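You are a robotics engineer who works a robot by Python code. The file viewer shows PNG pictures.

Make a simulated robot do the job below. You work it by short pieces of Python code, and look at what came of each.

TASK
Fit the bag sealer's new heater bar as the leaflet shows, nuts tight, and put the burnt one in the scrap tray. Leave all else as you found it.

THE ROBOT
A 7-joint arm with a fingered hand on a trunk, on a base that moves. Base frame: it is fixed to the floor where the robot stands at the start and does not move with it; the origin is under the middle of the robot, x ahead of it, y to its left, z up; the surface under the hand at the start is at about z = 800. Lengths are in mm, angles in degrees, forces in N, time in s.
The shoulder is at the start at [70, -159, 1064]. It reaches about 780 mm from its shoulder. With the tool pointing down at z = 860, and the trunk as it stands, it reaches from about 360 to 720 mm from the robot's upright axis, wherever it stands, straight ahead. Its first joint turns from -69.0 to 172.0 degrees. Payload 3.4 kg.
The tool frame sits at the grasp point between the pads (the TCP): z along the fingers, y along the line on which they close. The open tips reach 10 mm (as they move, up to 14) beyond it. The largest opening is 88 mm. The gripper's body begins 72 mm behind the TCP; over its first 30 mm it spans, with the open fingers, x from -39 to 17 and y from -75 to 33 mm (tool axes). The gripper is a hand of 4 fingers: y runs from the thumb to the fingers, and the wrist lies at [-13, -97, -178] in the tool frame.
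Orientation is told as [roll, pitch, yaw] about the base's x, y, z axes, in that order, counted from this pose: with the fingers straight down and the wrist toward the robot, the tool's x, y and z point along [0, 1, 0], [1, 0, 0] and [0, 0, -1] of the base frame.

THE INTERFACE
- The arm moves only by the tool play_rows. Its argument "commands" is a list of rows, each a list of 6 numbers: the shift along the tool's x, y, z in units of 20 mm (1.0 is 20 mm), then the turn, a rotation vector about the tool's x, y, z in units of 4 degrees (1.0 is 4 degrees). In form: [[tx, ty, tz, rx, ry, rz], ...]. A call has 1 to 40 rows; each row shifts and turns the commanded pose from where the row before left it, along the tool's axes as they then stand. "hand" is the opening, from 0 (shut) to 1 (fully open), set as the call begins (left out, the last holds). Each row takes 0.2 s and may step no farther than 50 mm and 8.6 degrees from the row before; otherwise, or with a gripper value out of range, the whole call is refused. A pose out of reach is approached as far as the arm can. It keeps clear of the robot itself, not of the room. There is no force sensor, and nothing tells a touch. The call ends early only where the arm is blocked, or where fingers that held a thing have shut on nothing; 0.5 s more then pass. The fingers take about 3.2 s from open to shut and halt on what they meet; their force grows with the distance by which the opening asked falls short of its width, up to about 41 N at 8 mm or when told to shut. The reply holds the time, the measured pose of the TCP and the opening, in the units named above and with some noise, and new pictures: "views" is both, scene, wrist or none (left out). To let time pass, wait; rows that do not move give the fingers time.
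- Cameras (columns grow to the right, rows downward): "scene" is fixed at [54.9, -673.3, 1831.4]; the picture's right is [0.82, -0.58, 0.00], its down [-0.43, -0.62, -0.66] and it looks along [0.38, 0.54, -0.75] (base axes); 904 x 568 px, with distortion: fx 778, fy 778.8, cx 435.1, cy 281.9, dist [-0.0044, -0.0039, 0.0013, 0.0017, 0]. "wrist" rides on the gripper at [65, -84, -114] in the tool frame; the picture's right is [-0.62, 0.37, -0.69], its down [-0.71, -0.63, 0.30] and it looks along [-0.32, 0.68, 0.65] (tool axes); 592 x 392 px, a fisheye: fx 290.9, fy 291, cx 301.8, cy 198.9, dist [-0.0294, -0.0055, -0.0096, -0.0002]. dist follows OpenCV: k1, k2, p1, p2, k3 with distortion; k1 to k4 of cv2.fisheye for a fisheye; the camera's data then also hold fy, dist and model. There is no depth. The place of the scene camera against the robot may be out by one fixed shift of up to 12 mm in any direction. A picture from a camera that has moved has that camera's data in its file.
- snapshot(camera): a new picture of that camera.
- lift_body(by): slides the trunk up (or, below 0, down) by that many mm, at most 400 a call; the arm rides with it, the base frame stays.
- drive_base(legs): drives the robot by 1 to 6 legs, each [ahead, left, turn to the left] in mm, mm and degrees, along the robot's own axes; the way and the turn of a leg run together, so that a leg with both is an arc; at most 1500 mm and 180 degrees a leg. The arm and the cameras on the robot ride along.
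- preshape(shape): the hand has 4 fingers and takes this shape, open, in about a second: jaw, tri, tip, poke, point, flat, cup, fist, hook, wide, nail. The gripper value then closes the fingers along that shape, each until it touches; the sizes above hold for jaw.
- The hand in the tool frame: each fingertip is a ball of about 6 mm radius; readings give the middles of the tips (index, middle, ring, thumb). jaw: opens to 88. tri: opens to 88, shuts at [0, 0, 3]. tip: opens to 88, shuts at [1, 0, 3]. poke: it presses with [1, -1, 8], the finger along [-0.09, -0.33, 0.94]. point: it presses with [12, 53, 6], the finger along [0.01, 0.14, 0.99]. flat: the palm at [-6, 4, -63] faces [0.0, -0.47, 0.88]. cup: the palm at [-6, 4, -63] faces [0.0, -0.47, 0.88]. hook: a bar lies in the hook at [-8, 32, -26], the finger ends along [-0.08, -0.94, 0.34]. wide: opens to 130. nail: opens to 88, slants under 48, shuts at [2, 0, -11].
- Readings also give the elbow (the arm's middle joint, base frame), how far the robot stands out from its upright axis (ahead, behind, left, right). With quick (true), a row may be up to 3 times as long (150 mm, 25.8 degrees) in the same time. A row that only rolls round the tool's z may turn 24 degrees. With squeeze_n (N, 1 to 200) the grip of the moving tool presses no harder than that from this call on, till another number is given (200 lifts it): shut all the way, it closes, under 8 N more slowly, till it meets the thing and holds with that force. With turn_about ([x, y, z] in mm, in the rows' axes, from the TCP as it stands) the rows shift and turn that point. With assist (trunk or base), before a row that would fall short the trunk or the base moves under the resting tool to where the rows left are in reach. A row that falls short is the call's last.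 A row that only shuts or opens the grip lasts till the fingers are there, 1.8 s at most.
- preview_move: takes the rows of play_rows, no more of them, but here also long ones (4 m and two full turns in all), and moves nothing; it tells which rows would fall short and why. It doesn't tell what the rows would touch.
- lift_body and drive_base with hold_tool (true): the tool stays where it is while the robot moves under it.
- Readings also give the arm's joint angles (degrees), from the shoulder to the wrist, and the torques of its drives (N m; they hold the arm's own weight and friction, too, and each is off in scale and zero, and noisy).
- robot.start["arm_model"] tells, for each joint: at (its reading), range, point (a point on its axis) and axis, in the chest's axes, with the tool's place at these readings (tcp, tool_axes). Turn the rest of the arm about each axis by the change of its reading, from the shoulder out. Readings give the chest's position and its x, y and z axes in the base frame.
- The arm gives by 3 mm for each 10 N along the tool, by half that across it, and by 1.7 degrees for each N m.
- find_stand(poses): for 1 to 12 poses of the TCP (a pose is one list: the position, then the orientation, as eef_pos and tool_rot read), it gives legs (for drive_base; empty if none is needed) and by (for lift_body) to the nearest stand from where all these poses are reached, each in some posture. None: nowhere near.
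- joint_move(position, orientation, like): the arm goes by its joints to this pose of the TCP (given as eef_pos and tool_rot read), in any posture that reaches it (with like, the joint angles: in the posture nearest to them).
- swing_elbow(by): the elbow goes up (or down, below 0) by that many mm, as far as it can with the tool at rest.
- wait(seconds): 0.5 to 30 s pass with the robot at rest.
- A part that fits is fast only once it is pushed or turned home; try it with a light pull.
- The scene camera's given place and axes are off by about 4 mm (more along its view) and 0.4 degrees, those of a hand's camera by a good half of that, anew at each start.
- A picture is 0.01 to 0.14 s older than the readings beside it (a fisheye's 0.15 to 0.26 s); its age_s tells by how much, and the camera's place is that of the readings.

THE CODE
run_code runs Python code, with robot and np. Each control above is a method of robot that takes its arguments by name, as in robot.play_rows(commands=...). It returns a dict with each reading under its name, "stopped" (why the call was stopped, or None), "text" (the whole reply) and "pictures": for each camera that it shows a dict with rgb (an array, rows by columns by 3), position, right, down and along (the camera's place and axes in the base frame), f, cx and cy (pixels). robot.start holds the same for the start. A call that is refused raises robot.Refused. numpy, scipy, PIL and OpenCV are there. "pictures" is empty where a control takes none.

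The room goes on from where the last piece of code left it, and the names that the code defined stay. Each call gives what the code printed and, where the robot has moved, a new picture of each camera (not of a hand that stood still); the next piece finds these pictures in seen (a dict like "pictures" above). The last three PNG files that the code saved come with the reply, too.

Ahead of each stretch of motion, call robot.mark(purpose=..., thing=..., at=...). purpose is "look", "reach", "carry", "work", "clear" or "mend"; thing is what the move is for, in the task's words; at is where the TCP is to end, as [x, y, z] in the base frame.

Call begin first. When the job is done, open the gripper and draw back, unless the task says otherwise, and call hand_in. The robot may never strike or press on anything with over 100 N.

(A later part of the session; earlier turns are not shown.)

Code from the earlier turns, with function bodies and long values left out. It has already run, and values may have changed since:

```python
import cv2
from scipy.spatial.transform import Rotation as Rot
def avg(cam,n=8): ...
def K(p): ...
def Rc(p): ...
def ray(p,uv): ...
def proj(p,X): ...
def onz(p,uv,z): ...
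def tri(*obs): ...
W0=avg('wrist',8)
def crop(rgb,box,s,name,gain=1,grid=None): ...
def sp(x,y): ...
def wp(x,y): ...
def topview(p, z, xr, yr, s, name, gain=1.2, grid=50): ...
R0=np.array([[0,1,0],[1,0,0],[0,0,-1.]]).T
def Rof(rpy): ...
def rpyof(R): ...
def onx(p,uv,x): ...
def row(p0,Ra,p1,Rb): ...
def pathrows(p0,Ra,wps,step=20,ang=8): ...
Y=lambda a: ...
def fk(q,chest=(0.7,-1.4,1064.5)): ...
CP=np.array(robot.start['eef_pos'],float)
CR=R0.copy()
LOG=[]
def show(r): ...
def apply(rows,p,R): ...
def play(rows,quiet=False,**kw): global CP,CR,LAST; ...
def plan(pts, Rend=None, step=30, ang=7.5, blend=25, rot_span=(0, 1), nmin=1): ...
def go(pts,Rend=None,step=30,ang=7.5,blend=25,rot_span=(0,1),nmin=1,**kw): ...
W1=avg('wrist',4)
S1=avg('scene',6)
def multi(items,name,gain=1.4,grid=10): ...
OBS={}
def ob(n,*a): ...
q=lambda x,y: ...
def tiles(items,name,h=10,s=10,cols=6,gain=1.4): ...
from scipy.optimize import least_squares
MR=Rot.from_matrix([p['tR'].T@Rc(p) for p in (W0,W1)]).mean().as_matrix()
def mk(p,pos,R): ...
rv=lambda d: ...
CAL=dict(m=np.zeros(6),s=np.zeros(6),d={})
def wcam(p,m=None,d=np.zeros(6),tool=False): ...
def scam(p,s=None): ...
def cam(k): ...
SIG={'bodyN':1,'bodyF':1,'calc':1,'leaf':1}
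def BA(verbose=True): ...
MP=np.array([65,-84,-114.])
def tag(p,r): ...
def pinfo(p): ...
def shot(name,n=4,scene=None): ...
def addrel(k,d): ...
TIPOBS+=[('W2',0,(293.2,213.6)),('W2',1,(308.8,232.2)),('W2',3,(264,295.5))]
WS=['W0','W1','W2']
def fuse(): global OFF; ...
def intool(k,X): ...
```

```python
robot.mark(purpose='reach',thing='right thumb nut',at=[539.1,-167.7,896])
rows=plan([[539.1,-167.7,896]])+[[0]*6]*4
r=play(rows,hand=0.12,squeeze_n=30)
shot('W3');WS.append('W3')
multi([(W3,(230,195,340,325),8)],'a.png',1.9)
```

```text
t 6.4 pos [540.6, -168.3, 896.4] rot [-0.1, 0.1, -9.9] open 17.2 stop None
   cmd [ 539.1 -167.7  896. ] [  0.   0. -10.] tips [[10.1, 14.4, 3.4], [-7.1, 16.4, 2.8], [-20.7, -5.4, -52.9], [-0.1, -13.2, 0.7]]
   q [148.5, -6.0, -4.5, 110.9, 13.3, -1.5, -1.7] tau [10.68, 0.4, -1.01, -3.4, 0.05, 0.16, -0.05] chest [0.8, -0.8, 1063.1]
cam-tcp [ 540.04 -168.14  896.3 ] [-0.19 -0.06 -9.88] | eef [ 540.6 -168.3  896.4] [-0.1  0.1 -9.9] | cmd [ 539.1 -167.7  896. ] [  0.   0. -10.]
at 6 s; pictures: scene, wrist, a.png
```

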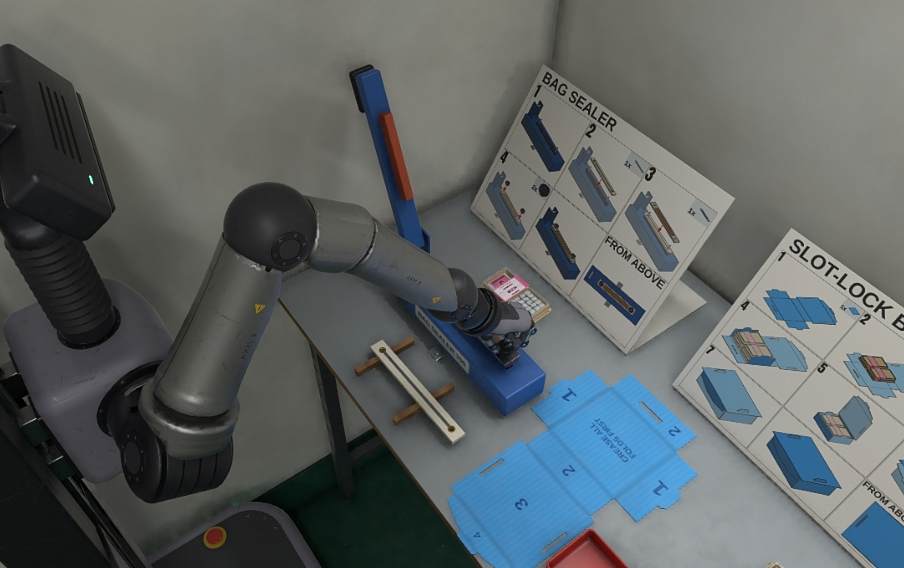

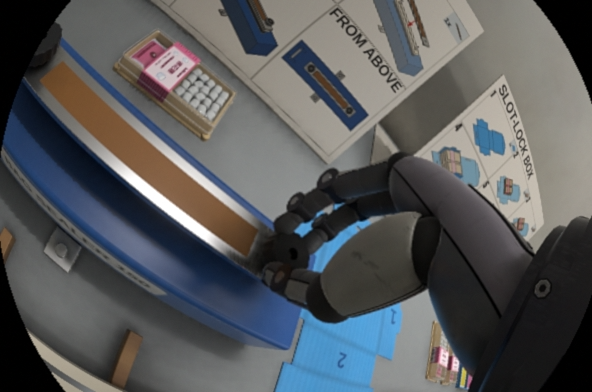

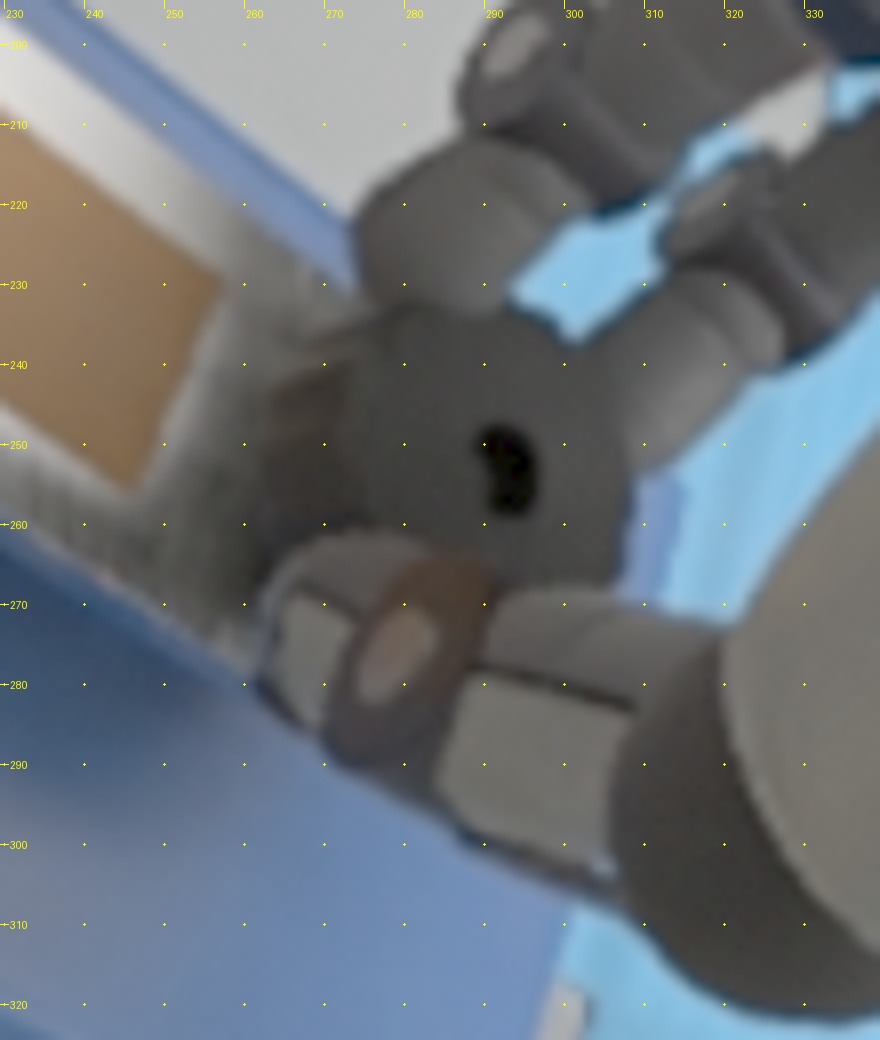

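```python
def spin(deg,dz=0,dxy=(0,0),rate=20,**kw):
    # turn about vertical (positive = anticlockwise from above)
    for n in range(1,41):
        t=np.arange(0,n+1)/n;s=np.diff(0.55*t+0.45*(3*t**2-2*t**3))
        if abs(deg)*s.max()<=rate: break
    rows=[];pp,RR=CP,CR
    for si in s:
        p2=pp+np.array([dxy[0],dxy[1],dz])*si;R2=rv([0,0,deg*si])@RR
        w=row(pp,RR,p2,R2);w=[0 if abs(x)<1e-4 else x for x in w];rows.append(w);pp,RR=p2,R2
    return rows
def chk(rows):
    pv=robot.preview_move(commands=[[float(x) for x in w] for w in rows]).get('would fall short')
    if pv: raise Exception('preview: '+pv)
    return rows
robot.mark(purpose='work',thing='right thumb nut',at=CP.tolist())
r=play(chk(spin(90,rate=14)))
shot('W4');WS.append('W4')
multi([(W4,(230,195,340,325),8)],'a.png',1.9)
print(proj(wcam(W0,tool=True),W0['tips'][3]),proj(wcam(W3,tool=True),W3['tips']))
tiles([(n,W4,proj(cam('W4'),CAL['X'][n])) for n in OBS],'c.png')
```

```text
t 8.6 pos [538.7, -171.2, 896.8] rot [-0.3, 0.0, 79.9] open 17.6 stop None
   cmd [ 539.1 -167.7  896. ] [ 0.  0. 80.] tips [[8.2, 12.5, 1.8], [-8.6, 16.3, 1.9], [-20.5, -3.7, -55.4], [-0.1, -14.3, 1.5]]
   q [123.8, 42.8, 36.9, 79.8, -20.0, -55.6, -79.3] tau [12.54, -3.04, 5.35, -2.35, 0.71, 0.55, -0.1] chest [0.1, -3.1, 1064.2]
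cam-tcp [ 539.8  -171.32  896.48] [-0.22 -0.08 79.89] | eef [ 538.7 -171.2  896.8] [-0.3  0.  79.9] | cmd [ 539.1 -167.7  896. ] [ 0.  0. 80.]
[242.5  336.39] [[282.43 224.23]
 [303.97 242.12]
 [395.16 271.59]
 [276.58 274.74]]
at 9 s; pictures: scene, wrist, a.png, c.png
```

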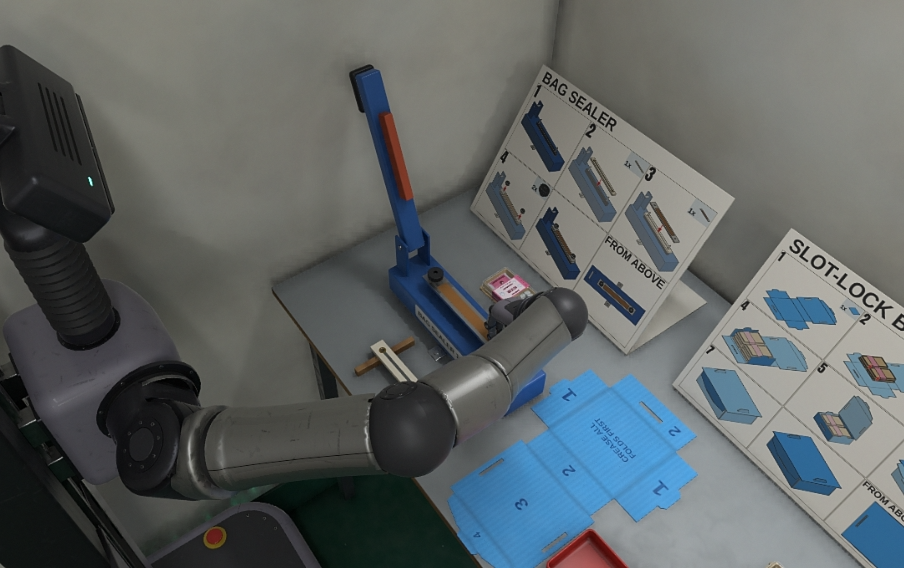

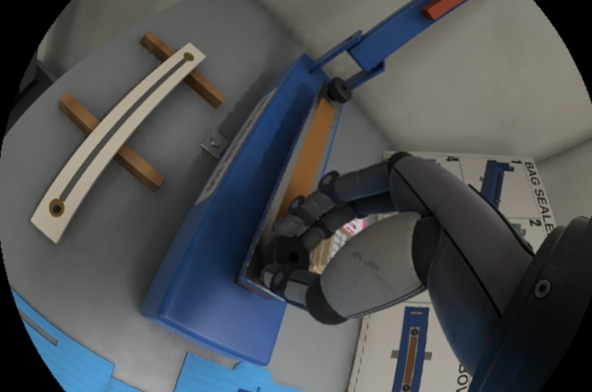

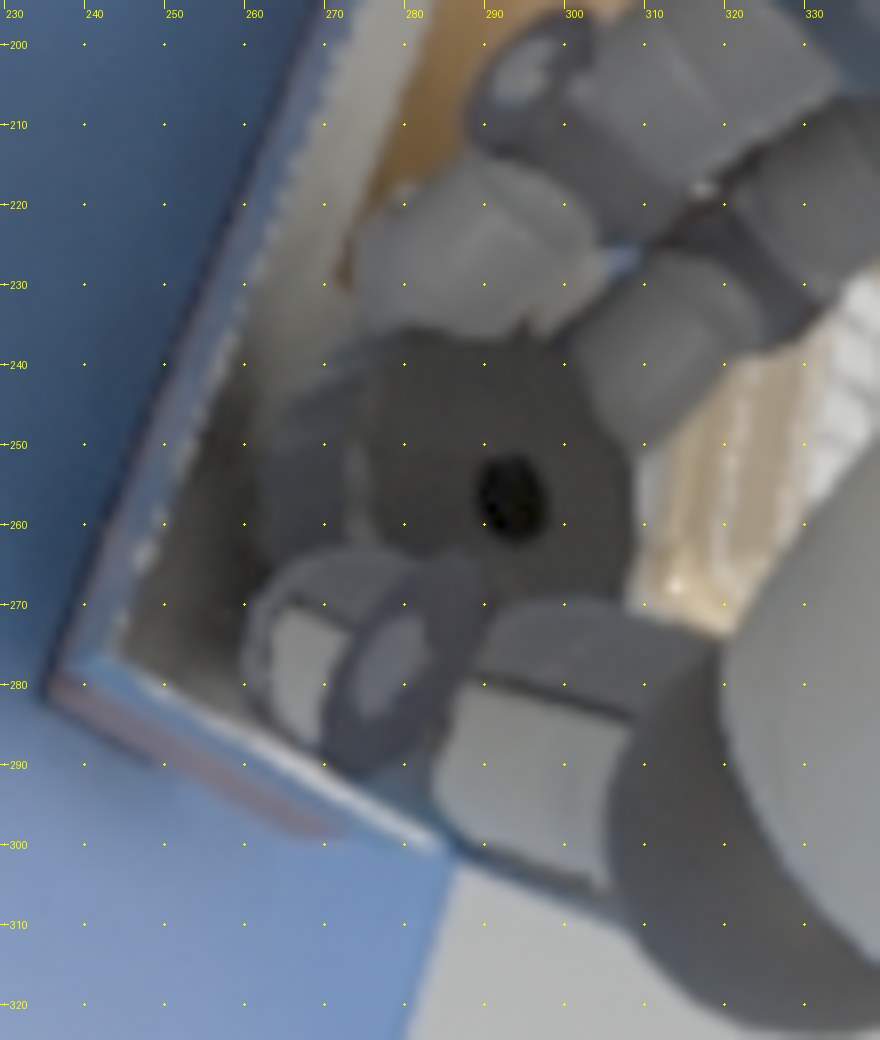

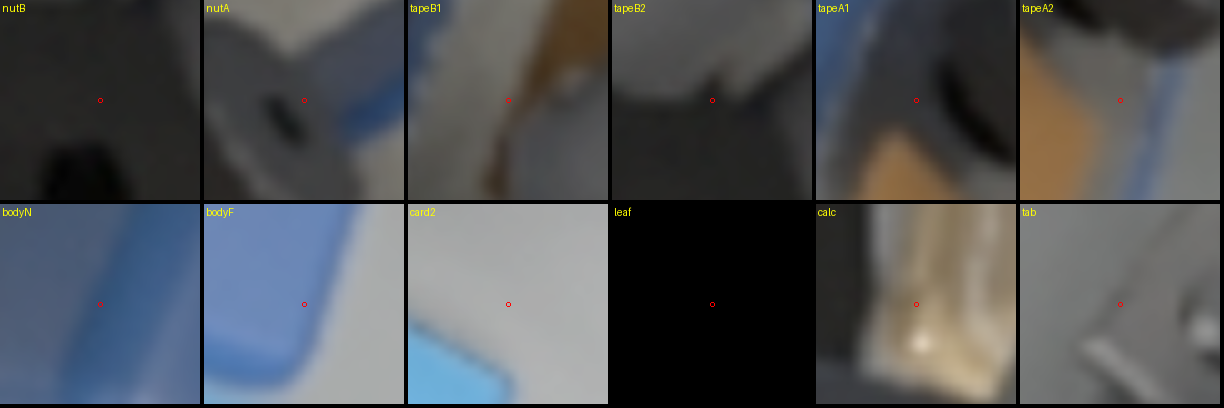

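```python
crop(W4,(20,20,380,392),3.3,'a.png',1.6,20)
ob('nutB',('W4',(293.6,257.0)),('W3',(292.6,253.4)))
addrel('W4',dict(nutA=(-1.8,2.0),tapeA1=(-2.0,2.7),tapeA2=(-1.6,2.3),bodyF=(-1.3,9.5),card2=(1.0,7.5),tab=(-4.0,4.3),bodyN=(-5.5,10)))
ob('tapeB1',('W3',(246.3,256.7)));ob('tapeB2',('W3',(258.3,229.2)))
tiles([(n+' '+k,globals()[k],uv) for n,o in OBS.items() for k,uv in o if k in('W4','W3')]+[(n+'?',W3,proj(cam('W3'),CAL['X'][n])) for n in OBS],'c.png')
```

```text
at 9 s; pictures: a.png, c.png
```

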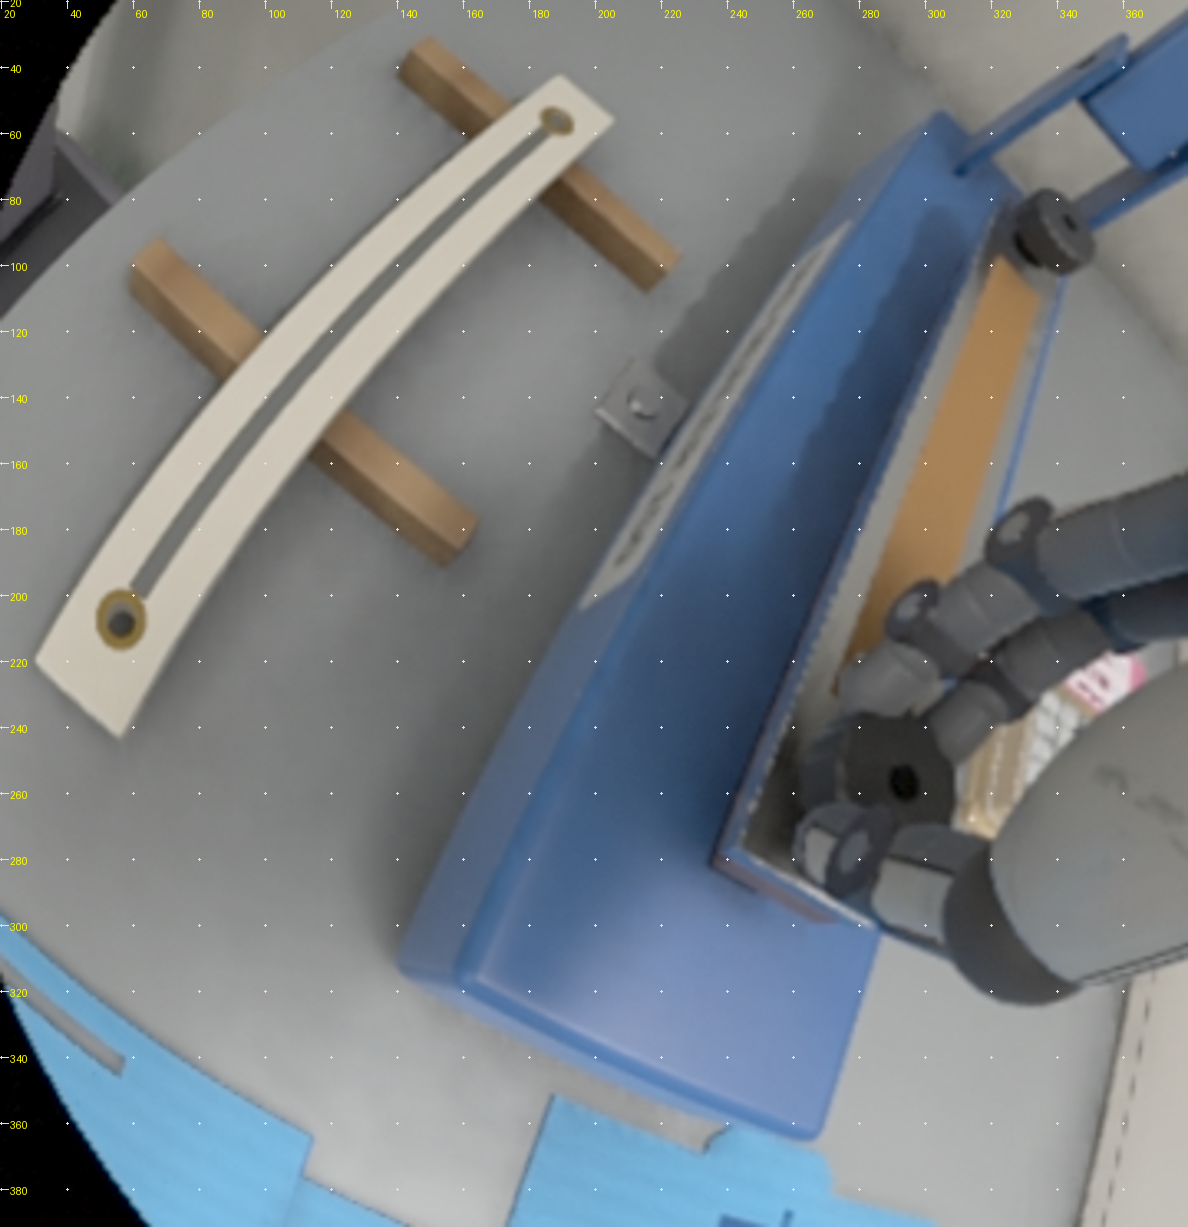

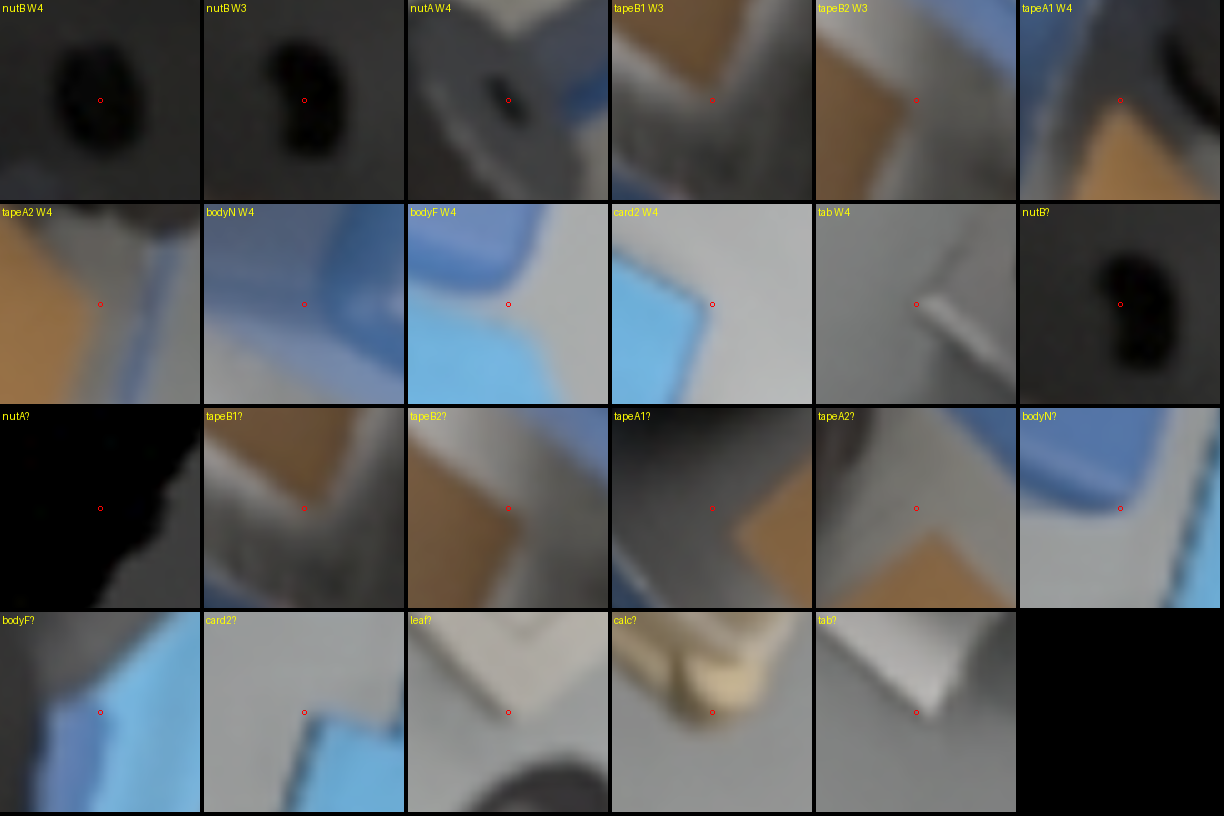

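```python
def fix(n,k,e):
    OBS[n]=[(kk,tuple(np.array(uv)+e) if kk==k else uv) for kk,uv in OBS[n]]
fix('bodyN','W4',(2,.5));fix('bodyF','W4',(0,-.5))
addrel('W3',dict(tapeA1=(1.7,2.6),tapeA2=(2.0,2.0),card2=(.8,0),leaf=(.9,1.5),calc=(1.2,1.8),tab=(1.7,.8)))
a=lambda x,y:(20+x/3.3-.5,20+y/3.3-.5); s1=lambda x,y:(350+x/6-.5,320+y/6-.5)
ob('eyeB',('W4',a(121,619.5)),('W0',wp(319,985)),('S1',s1(608,652)))
ob('eyeA',('W4',a(556.5,120.5)),('S1',s1(194,180)))
ob('barB1',('W4',a(35,661)),('W0',wp(349,1070)),('S1',s1(616,727)))
ob('barB2',('W4',a(119,739)),('W0',wp(397,998)),('S1',s1(691,682)))
ob('barA1',('W4',a(559,72)),('S1',s1(120,160)))
ob('barA2',('W4',a(616,119)),('S1',s1(193,117)))
ob('card1',('W4',a(554,1093)),('W0',wp(663,746)),('S1',s1(1086,529)))
SAMEZ=[(['nutA','nutB'],.3),(['tapeA1','tapeA2','tapeB1','tapeB2'],.2),(['bodyN','bodyF'],.3),(['card2','card1'],.3),(['card2','leaf','calc','tab'],2),(['eyeA','eyeB','barA1','barA2','barB1','barB2'],.3)]
SIG['bodyN']=SIG['bodyF']=1.5
TIPOBS=[t for t in TIPOBS if t[1]!=3]
def fuse():
    for k in WS:
        p=globals()[k];p['tp']=((p['position']-p['tR']@MP)+p['ep'])/2
fuse()
import inspect
MS=np.array([-0.32,0.68,0.65]);MS/=np.linalg.norm(MS)
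PW=(np.eye(3)-np.outer(MS,MS))/1.6+np.outer(MS,MS)/3.0
def BA(verbose=True):
    fuse()
    names=list(OBS);ws=sorted({k for o in OBS.values() for k,_ in o if k[0]=='W'},key=lambda k:int(k[1:]))
    X0=np.array([CAL['X'][n] if n in CAL['X'] else tri(*[(cam(k),uv) for k,uv in OBS[n]])[0] for n in names])
    by={}
    for i,n in enumerate(names):
        for k,uv in OBS[n]: by.setdefault(k,[]).append((i,uv,SIG.get(n,.4)))
    def f(x,rep=False):
        m,s=x[:6],x[6:12];D=x[12:12+6*len(ws)].reshape(-1,6);X=x[12+6*len(ws):].reshape(-1,3)
        r=[PW@m[:3],m[3:]/.2,s[:3]/6,s[3:]/.3,(D[:,:3]/.5).ravel(),(D[:,3:]/.1).ravel()]
        for k,l in by.items():
            c=scam(globals()[k],s) if k[0]=='S' else wcam(globals()[k],m,D[ws.index(k)])
            e=proj(c,X[[i for i,_,_ in l]])-np.array([uv for _,uv,_ in l])
            if rep:
                for (i,_,sg),ee in zip(l,e):
                    if np.abs(ee).max()>2*sg: print('  resid',k,names[i],ee)
            r.append((e/np.array([sg for _,_,sg in l])[:,None]).ravel())
        for k,i,uv in TIPOBS:
            e=proj(wcam(globals()[k],m,tool=True),globals()[k]['tips'][i])-uv;r.append(e/1.2)
            if rep and np.abs(e).max()>2: print('  tip',k,i,e)
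        for g,sg in SAMEZ:
            z=np.array([X[names.index(n),2] for n in g]);r.append((z-z.mean())/sg)
        return np.concatenate(r)
    x0=np.r_[CAL['m'],CAL['s'],np.concatenate([CAL['d'].get(k,np.zeros(6)) for k in ws]),X0.ravel()]
    o=least_squares(f,x0);x=o.x;sd=np.sqrt(np.diag(np.linalg.inv(o.jac.T@o.jac)))
    CAL['m'],CAL['s']=x[:6],x[6:12];CAL['d']={k:x[12+6*i:18+6*i] for i,k in enumerate(ws)}
    X=x[12+6*len(ws):].reshape(-1,3);SD=sd[12+6*len(ws):].reshape(-1,3);CAL['X']=dict(zip(names,X))
    f(x,True);print('cost',o.cost,'dof',len(o.fun)-len(x),'mount',x[:6],sd[:6],'scene',x[6:12])
    if verbose:
        for k in ws: print(k,CAL['d'][k],'true-cmd',globals()[k]['tp']+CAL['d'][k][:3]-globals()[k]['CP'])
        for n,a,b in zip(names,X,SD): print(n,a,b)
BA()
for k in('W2','W3','W4'):print(intool(k,CAL['X']['nutB']))
```

```text
resid W4 card2 [-0.81  0.14]
cost 59.023819165465696 dof 137 mount [-1.12  5.77  5.21 -0.01 -0.23  0.2 ] [0.52 0.55 0.57 0.1  0.12 0.15] scene [ 4.9  -0.34 -2.89  0.09 -0.01 -0.05]
W0 [ 0.31 -1.09 -0.1  -0.07  0.02  0.01] true-cmd [ 0.95 -0.69  0.81]
W1 [-0.41 -0.48 -0.5  -0.08  0.03  0.2 ] true-cmd [0.7 1.2 1.2]
W2 [ 0.57  0.18  0.21  0.01 -0.05 -0.  ] true-cmd [0.81 0.06 1.09]
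W3 [-0.41  1.12  0.35  0.05 -0.    0.1 ] true-cmd [0.81 0.6  0.7 ]
W4 [-0.09  0.27  0.06 -0.01  0.01 -0.38] true-cmd [ 0.06 -3.3   0.7 ]
nutB [ 542.77 -169.58  896.96] [0.42 0.35 0.6 ]
nutA [542.18   9.48 897.05] [0.72 0.87 0.69]
tapeB1 [ 533.67 -153.44  881.9 ] [0.45 0.39 0.7 ]
tapeB2 [ 551.42 -153.39  881.95] [0.49 0.39 0.7 ]
tapeA1 [533.5   -6.82 881.81] [0.66 0.76 0.71]
tapeA2 [551.12  -7.16 881.96] [0.69 0.76 0.71]
bodyN [ 504.47 -222.95  853.5 ] [0.72 0.71 1.18]
bodyF [ 581.14 -222.88  853.47] [1.02 0.79 1.19]
card2 [ 502.66 -266.66  800.51] [0.52 0.55 0.94]
leaf [ 738.68 -246.61  803.94] [1.74 1.05 1.55]
calc [ 639.65 -110.11  803.79] [1.47 0.69 1.81]
tab [481.73 -77.13 802.56] [0.54 0.56 0.95]
eyeB [ 421.53 -200.9   820.54] [0.59 0.52 0.98]
eyeA [415.86 -21.03 820.51] [0.77 1.05 0.98]
barB1 [ 410.52 -219.16  820.62] [0.63 0.55 0.97]
barB2 [ 433.86 -218.76  820.37] [0.57 0.51 0.98]
barA1 [403.23  -3.78 820.54] [0.82 1.13 0.98]
barA2 [427.33  -2.73 820.51] [0.78 1.12 0.98]
card1 [ 549.83 -232.27  800.52] [0.6  0.48 1.01]
[-1.62  3.79  1.63]
[-1.96  3.24 -0.25]
[-3.29  2.04 -0.24]
at 9 s; pictures: none, as the robot has not moved
```

```python
Z=[[0]*6]
NB=np.array([542.7,-169.6])
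tgt=np.array([NB[0]-.8,NB[1]-.3,892.7])
robot.mark(purpose='reach',thing='right thumb nut',at=tgt.tolist())
rows=Z+spin(-90,dz=tgt[2]-CP[2],dxy=tgt[:2]-CP[:2],rate=20)
try: r=play(chk(rows),hand=38/88)
except robot.Refused as e: print('refused',e)
for l in LOG: print(l['chest position'],l['chest axes'],l['robot x, y, heading'],l['elbow'])
```

```text
t 11.5 pos [542.7, -170.4, 895.8] rot [0.1, 0.0, -9.9] open 39.4 stop None
   cmd [ 541.9 -169.9  892.7] [  0.   0. -10.] tips [[6.5, 25.1, 3.3], [-7.3, 25.2, 2.8], [-20.4, -5.4, -46.6], [-0.1, -26.2, 1.8]]
   q [147.9, -5.0, -4.6, 110.3, 7.6, -1.2, 3.3] tau [9.9, 0.01, -0.75, -3.59, 0.05, 0.33, 0.02] chest [0.9, -0.7, 1063.6]
[1.0, -0.9, 1064.5] [[1.0, 0.0, -0.0006], [0.0, 1.0, 0.0007], [0.0006, -0.0007, 1.0]] [1.1, -0.5, -0.2] [214.2, -124.2, 1297.1]
[1.1, -1.0, 1064.5] [[1.0, 0.0, -0.0007], [0.0, 1.0, 0.0008], [0.0007, -0.0008, 1.0]] [1.1, -0.5, -0.2] [237.5, -131.2, 1286.5]
[0.8, -0.8, 1063.1] [[1.0, 0.0, -0.001], [0.0, 1.0, 0.0008], [0.001, -0.0008, 1.0]] [1.1, -0.5, -0.2] [241.9, -130.4, 1288.8]
[0.1, -3.1, 1064.2] [[1.0, -0.0002, -0.0001], [0.0002, 1.0, 0.0019], [0.0001, -0.0019, 1.0]] [1.1, -0.5, -0.2] [266.4, -333.5, 1166.3]
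[0.9, -0.7, 1063.6] [[1.0, -0.0001, -0.0006], [0.0001, 1.0, 0.0011], [0.0006, -0.0011, 1.0]] [1.1, -0.5, -0.2] [240.3, -138.4, 1284.9]
at 11 s; pictures: scene, wrist
```

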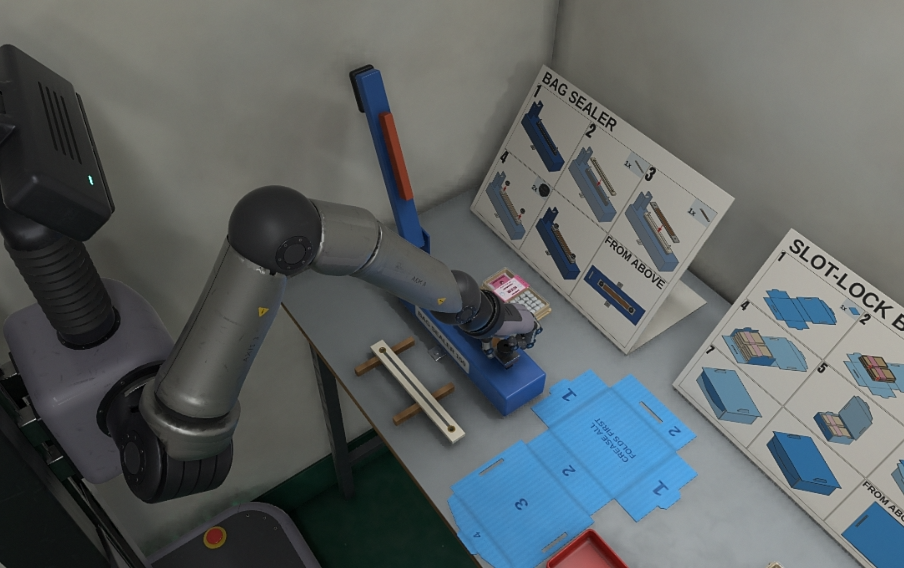

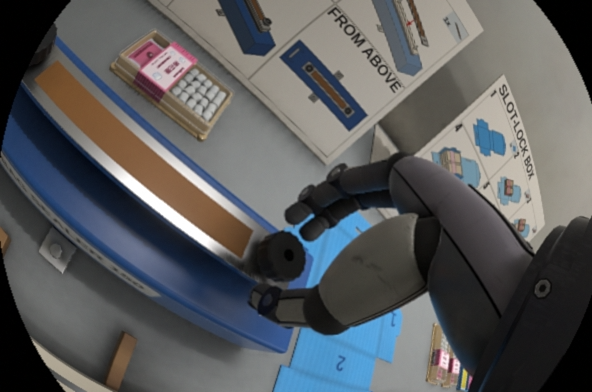

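```python
def match(kref,uvref,k,uvguess,X,h=9,sr=7):
    # warp the reference patch via the horizontal plane at X's height, then correlate
    cr,cn=cam(kref),cam(k);up=3
    g=np.arange(-h*up,h*up+1)/up;U,V=np.meshgrid(g,g);c=proj(cn,X)
    W=onz(cn,np.c_[U.ravel()+c[0],V.ravel()+c[1]],X[2])
    m=(proj(cr,W)+np.array(uvref)-proj(cr,X)).reshape(U.shape+(2,)).astype(np.float32)
    T=cv2.remap(cr['rgb'],m[...,0],m[...,1],cv2.INTER_CUBIC)
    g=np.arange(-(h+sr)*up,(h+sr)*up+1)/up;U,V=np.meshgrid(g+uvguess[0],g+uvguess[1])
    I=cv2.remap(cn['rgb'],U.astype(np.float32),V.astype(np.float32),cv2.INTER_CUBIC)
    S=cv2.matchTemplate(I,T,cv2.TM_CCOEFF_NORMED);_,mx,_,(j,i)=cv2.minMaxLoc(S)
    if not(0<i<S.shape[0]-1 and 0<j<S.shape[1]-1): return None,0
    dj=(S[i,j-1]-S[i,j+1])/(2*(S[i,j-1]-2*mx+S[i,j+1])-1e-9);di=(S[i-1,j]-S[i+1,j])/(2*(S[i-1,j]-2*mx+S[i+1,j])-1e-9)
    return np.array(uvguess)+np.array([j+dj,i+di])/up-sr,mx
def auto(k,names=None,thr=.93,add=True,pic='c.png',sr=7):
    out={}
    for n in names or STATIC:
        X=CAL['X'][n];g=proj(cam(k),X)
        if not(8<g[0]<584 and 8<g[1]<384 and np.hypot(g[0]-301,g[1]-199)<296): continue
        best=(None,0)
        for kr,uv in OBS[n]:
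            if kr[0]=='W' and kr!=k:
                m=match(kr,uv,k,g,X,sr=sr)
                if m[1]>best[1]: best=m
        if best[1]>thr: out[n]=best
    if pic and out: tiles([(n+' %.2f'%v[1],globals()[k],v[0]) for n,v in out.items()],pic)
    if add:
        for n,v in out.items(): ob(n,(k,tuple(v[0])))
    return {n:v[0] for n,v in out.items()}
def locate(k,o,sp_=.7):
    p=globals()[k];p['tp']=((p['position']-p['tR']@MP)+p['ep'])/2
    X=np.array([CAL['X'][n] for n in o]);uv=np.array(list(o.values()));sg=np.array([SIG.get(n,.4) for n in o])[:,None]
    f=lambda d:np.r_[d[:3]/sp_,d[3:]/.15,((proj(wcam(p,d=d),X)-uv)/sg).ravel()]
    s=least_squares(f,np.zeros(6),loss='soft_l1',f_scale=2);CAL['d'][k]=s.x
    print(k,'true tcp',p['tp']+s.x[:3],rpyof(rv(s.x[3:])@p['tR']),'true-cmd',p['tp']+s.x[:3]-p['CP'],'d',s.x,'n',len(o),'cost',round(s.cost,1))
    return p['tp']+s.x[:3]
STATIC=[n for n in OBS if n!='nutB']
shot('W5');WS.append('W5');fuse()
o=auto('W5');locate('W5',o)
multi([(W2,(250,215,320,290),8),(W5,(250,215,320,290),8)],'a.png',1.9)
print(proj(cam('W5'),CAL['X']['nutB']),intool('W5',CAL['X']['nutB']))
```

```text
cam-tcp [ 541.78 -171.43  894.9 ] [ 0.14 -0.17 -9.96] | eef [ 542.7 -170.4  895.8] [ 0.1  0.  -9.9] | cmd [ 541.9 -169.9  892.7] [  0.   0. -10.]
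W5 true tcp [ 542.67 -170.12  895.77] [ 0.13 -0.33 -9.6 ] true-cmd [ 0.77 -0.22  3.07] d [ 0.43  0.8   0.42 -0.03 -0.16  0.36] n 10 cost 6.5
[288.17 254.61] [ 0.55  0.01 -1.19]
at 11 s; pictures: c.png, a.png
```

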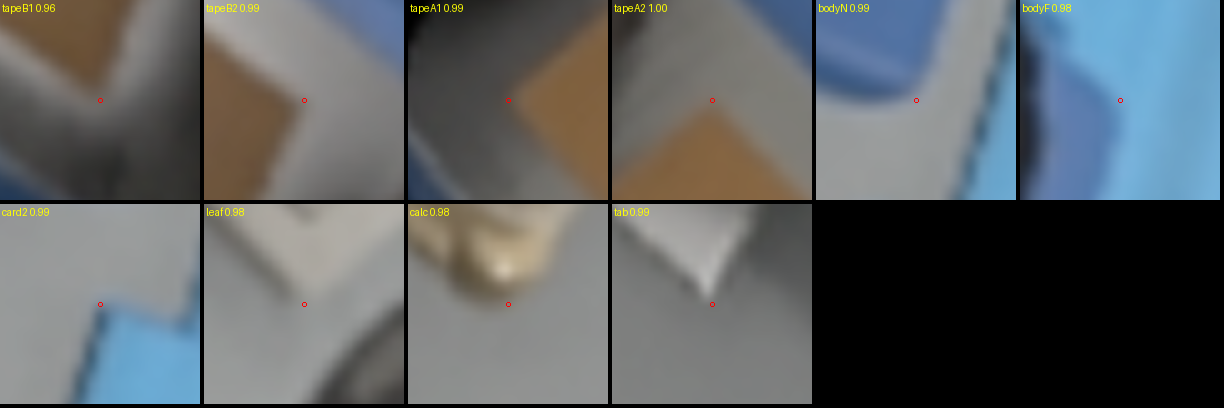

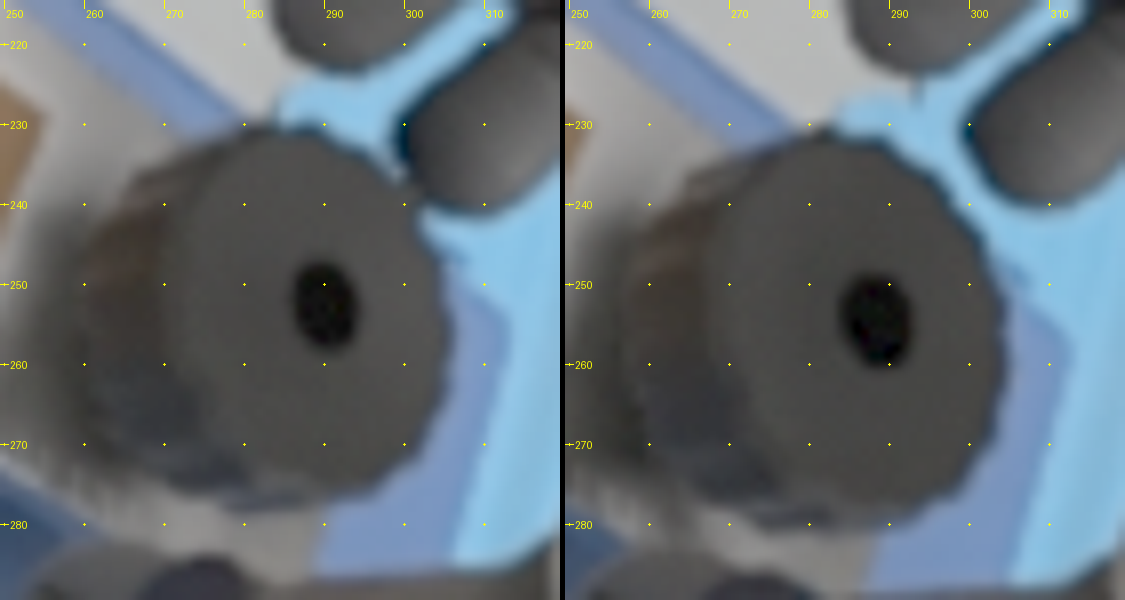

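```python
tgt=CP+np.array([0.1,0.4,-1.8])
robot.mark(purpose='reach',thing='right thumb nut',at=tgt.tolist())
r=play(plan([tgt])+Z*3,hand=0.12,squeeze_n=25)
shot('W6');o=auto('W6',add=False,pic=None);locate('W6',o)
multi([(W6,(230,195,340,325),8)],'a.png',1.9)
print(proj(cam('W6'),CAL['X']['nutB']),intool('W6',CAL['X']['nutB']))
```

```text
t 12.9 pos [541.5, -169.9, 892.4] rot [0.2, 0.0, -9.9] open 18.2 stop None
   cmd [ 542.  -169.5  890.9] [  0.   0. -10.] tips [[6.6, 14.9, 3.2], [-8.9, 14.3, 2.4], [-20.3, -6.0, -52.3], [1.2, -16.4, 2.0]]
   q [147.5, -5.0, -4.5, 110.3, 7.7, -0.9, 3.4] tau [10.56, 0.99, -0.72, -4.15, 0.03, 0.72, 0.0] chest [0.4, -0.3, 1063.6]
cam-tcp [ 541.99 -169.81  892.36] [ 0.19 -0.12 -9.96] | eef [ 541.5 -169.9  892.4] [ 0.2  0.  -9.9] | cmd [ 542.  -169.5  890.9] [  0.   0. -10.]
W6 true tcp [ 542.   -169.82  892.65] [ 0.24 -0.12 -9.83] true-cmd [ 0.   -0.32  1.75] d [ 0.26  0.04  0.27  0.05 -0.01  0.14] n 8 cost 10.3
[293.09 252.73] [ 0.38  0.72 -4.31]
at 13 s; pictures: scene, wrist, a.png
```

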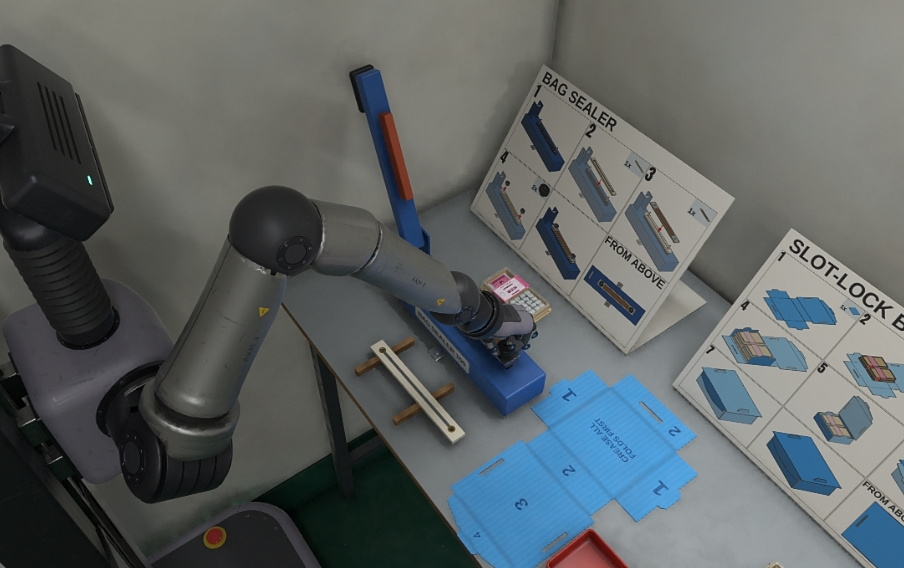

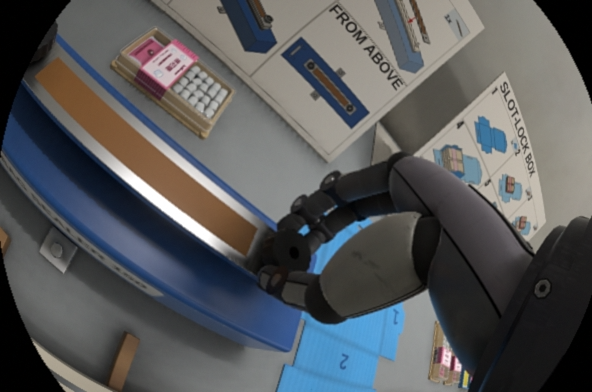

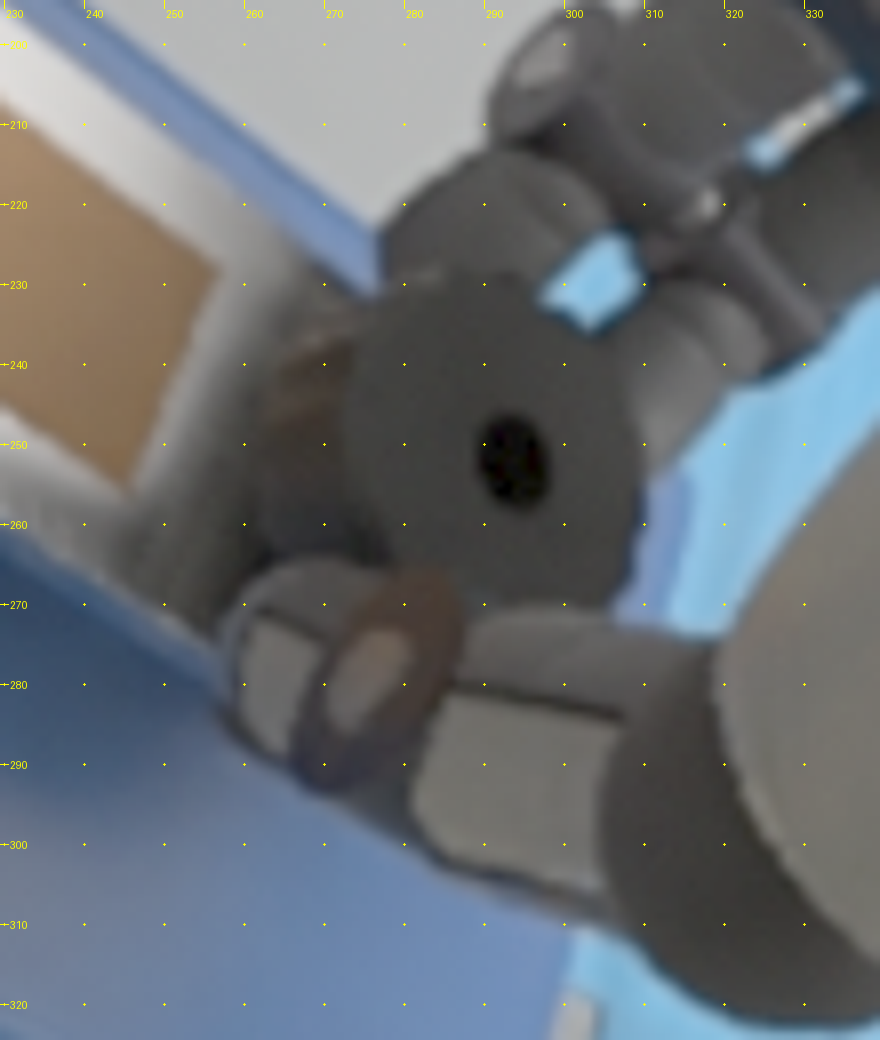

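```python
SW={'B':([-10,20,50,80,120,170],[[0,0,0],[-.2,-1.3,0],[-.5,-2.6,0],[-.7,-3.4,0],[-.5,-3.4,0],[0,-3,0]])}
def sway(tab,yaw):
    a,v=SW[tab];v=np.array(v,float);return np.array([np.interp(yaw,a,v[:,k]) for k in range(3)])
def yawnow():
    y=rpyof(CR)[2];return y+360 if y<-120 else y
def stroke(tab,to,d=(0,0,0),rate=20):
    y0=yawnow();deg=to-y0
    for n in range(1,41):
        t=np.arange(0,n+1)/n;s=0.6*t+0.4*(3*t**2-2*t**3)
        if abs(deg)*np.diff(s).max()<=rate: break
    rows=[];pp,RR=CP,CR
    for si in s[1:]:
        p2=CP+np.array(d)*si-(sway(tab,y0+deg*si)-sway(tab,y0));R2=rv([0,0,deg*si])@CR
        rows.append([0 if abs(x)<1e-4 else x for x in row(pp,RR,p2,R2)]);pp,RR=p2,R2
    return chk(rows)
robot.mark(purpose='work',thing='right thumb nut',at=[542.7,-169.6,893.5])
r=play(stroke('B',160,(0,0,1),rate=16))
shot('W7');WS.append('W7');fuse();o=auto('W7',add=False,thr=.85);locate('W7',o)
multi([(W7,(230,195,340,325),8)],'a.png',1.9)
print(proj(cam('W7'),CAL['X']['nutB']),intool('W7',CAL['X']['nutB']))
```

```text
t 16.2 pos [542.4, -168.0, 893.4] rot [-0.1, -0.3, 159.7] open 17.1 stop None
   cmd [ 542.1 -166.4  891.9] [  0.   0. 160.] tips [[7.8, 13.6, 3.1], [-7.1, 14.3, 2.6], [-20.7, -2.8, -55.2], [1.7, -15.1, 1.9]]
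   q [100.8, 14.1, 46.9, 29.1, -31.1, -114.0, -149.6] tau [15.26, -0.43, 2.09, -1.95, 0.52, -0.32, -0.04] chest [2.0, -1.2, 1064.8]
cam-tcp [ 542.9  -167.02  894.14] [ -0.15  -0.39 159.67] | eef [ 542.4 -168.   893.4] [ -0.1  -0.3 159.7] | cmd [ 542.1  -166.42  891.9 ] [  0.   0. 160.]
W7 true tcp [ 541.92 -167.66  892.52] [ -0.11  -0.16 159.66] true-cmd [-0.18 -1.24  0.62] d [-0.72 -0.15 -1.25 -0.11 -0.21 -0.01] n 6 cost 20.4
[290.14 254.48] [ 1.5  -1.45 -4.45]
at 16 s; pictures: scene, wrist, c.png, a.png
```

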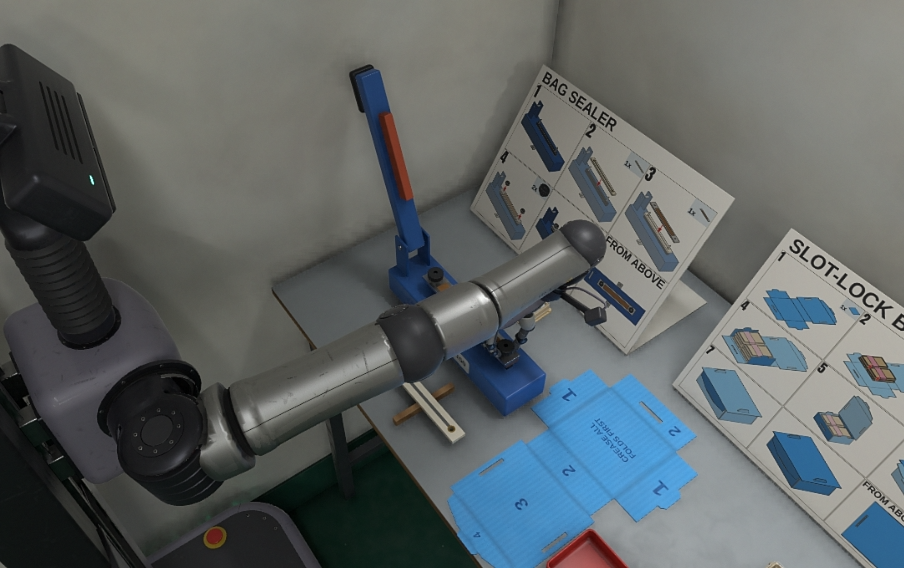

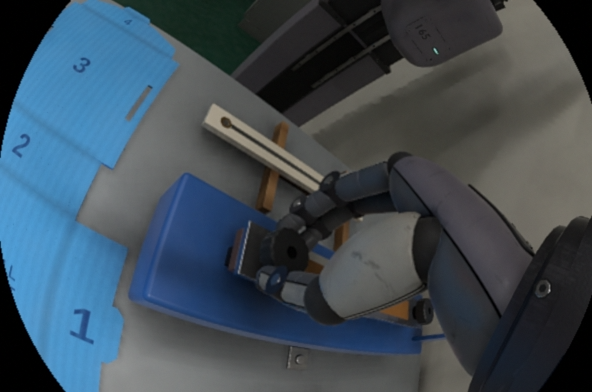

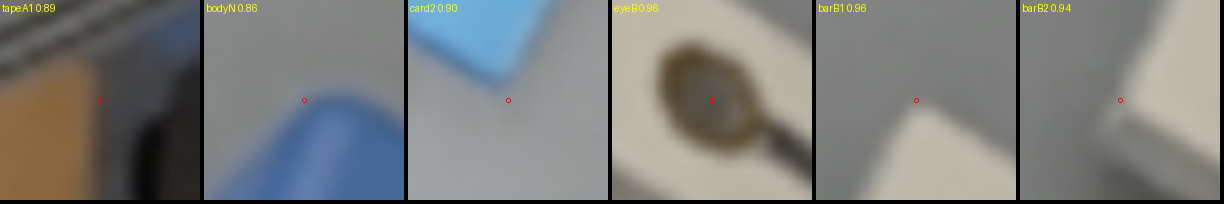

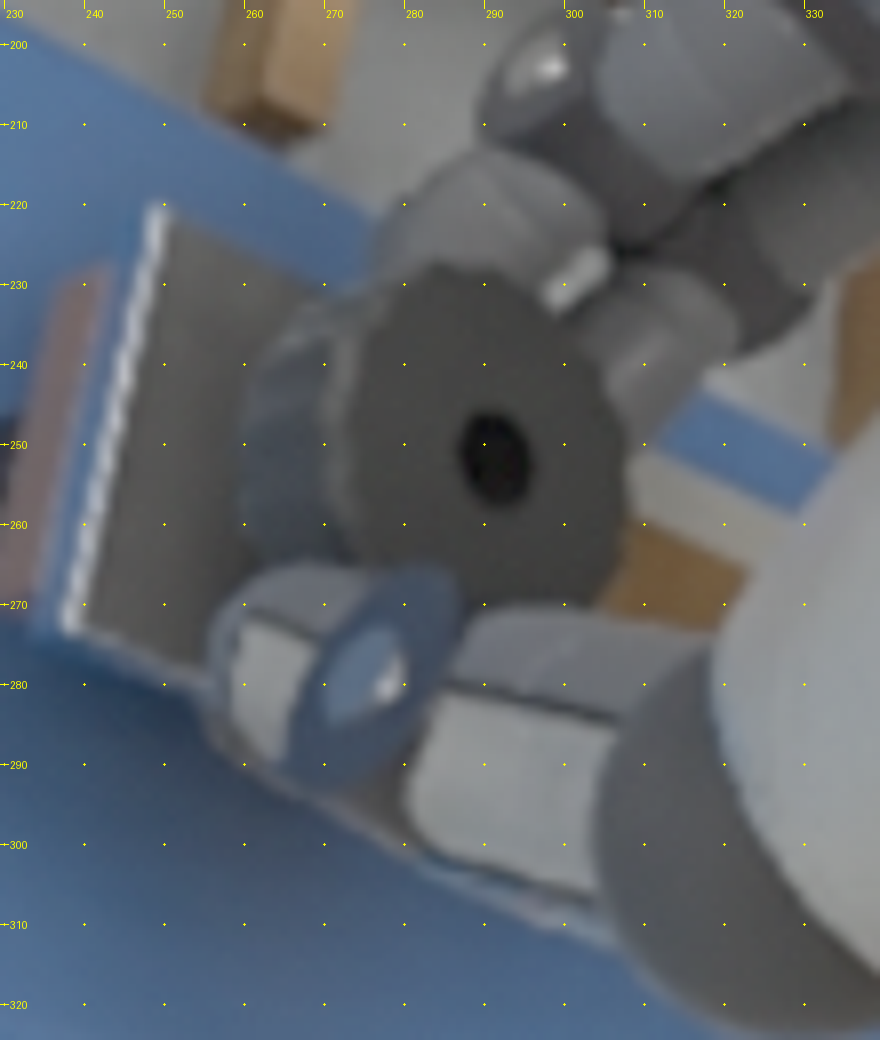

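```python
crop(W7,(90,80,450,392),3.5,'a.png',1.6,20)
tiles([(n+'?',W7,proj(cam('W7'),CAL['X'][n])) for n in ['nutA','tapeA1','tapeA2','card1','card2','bodyN','bodyF','eyeB','barB1','barB2']],'c.png',gain=1.7)
multi([(S1,(490,330,525,372),16),(avg('scene',10),(490,330,525,372),16)],'b.png',1.8)
```

```text
at 16 s; pictures: a.png, c.png, b.png
```

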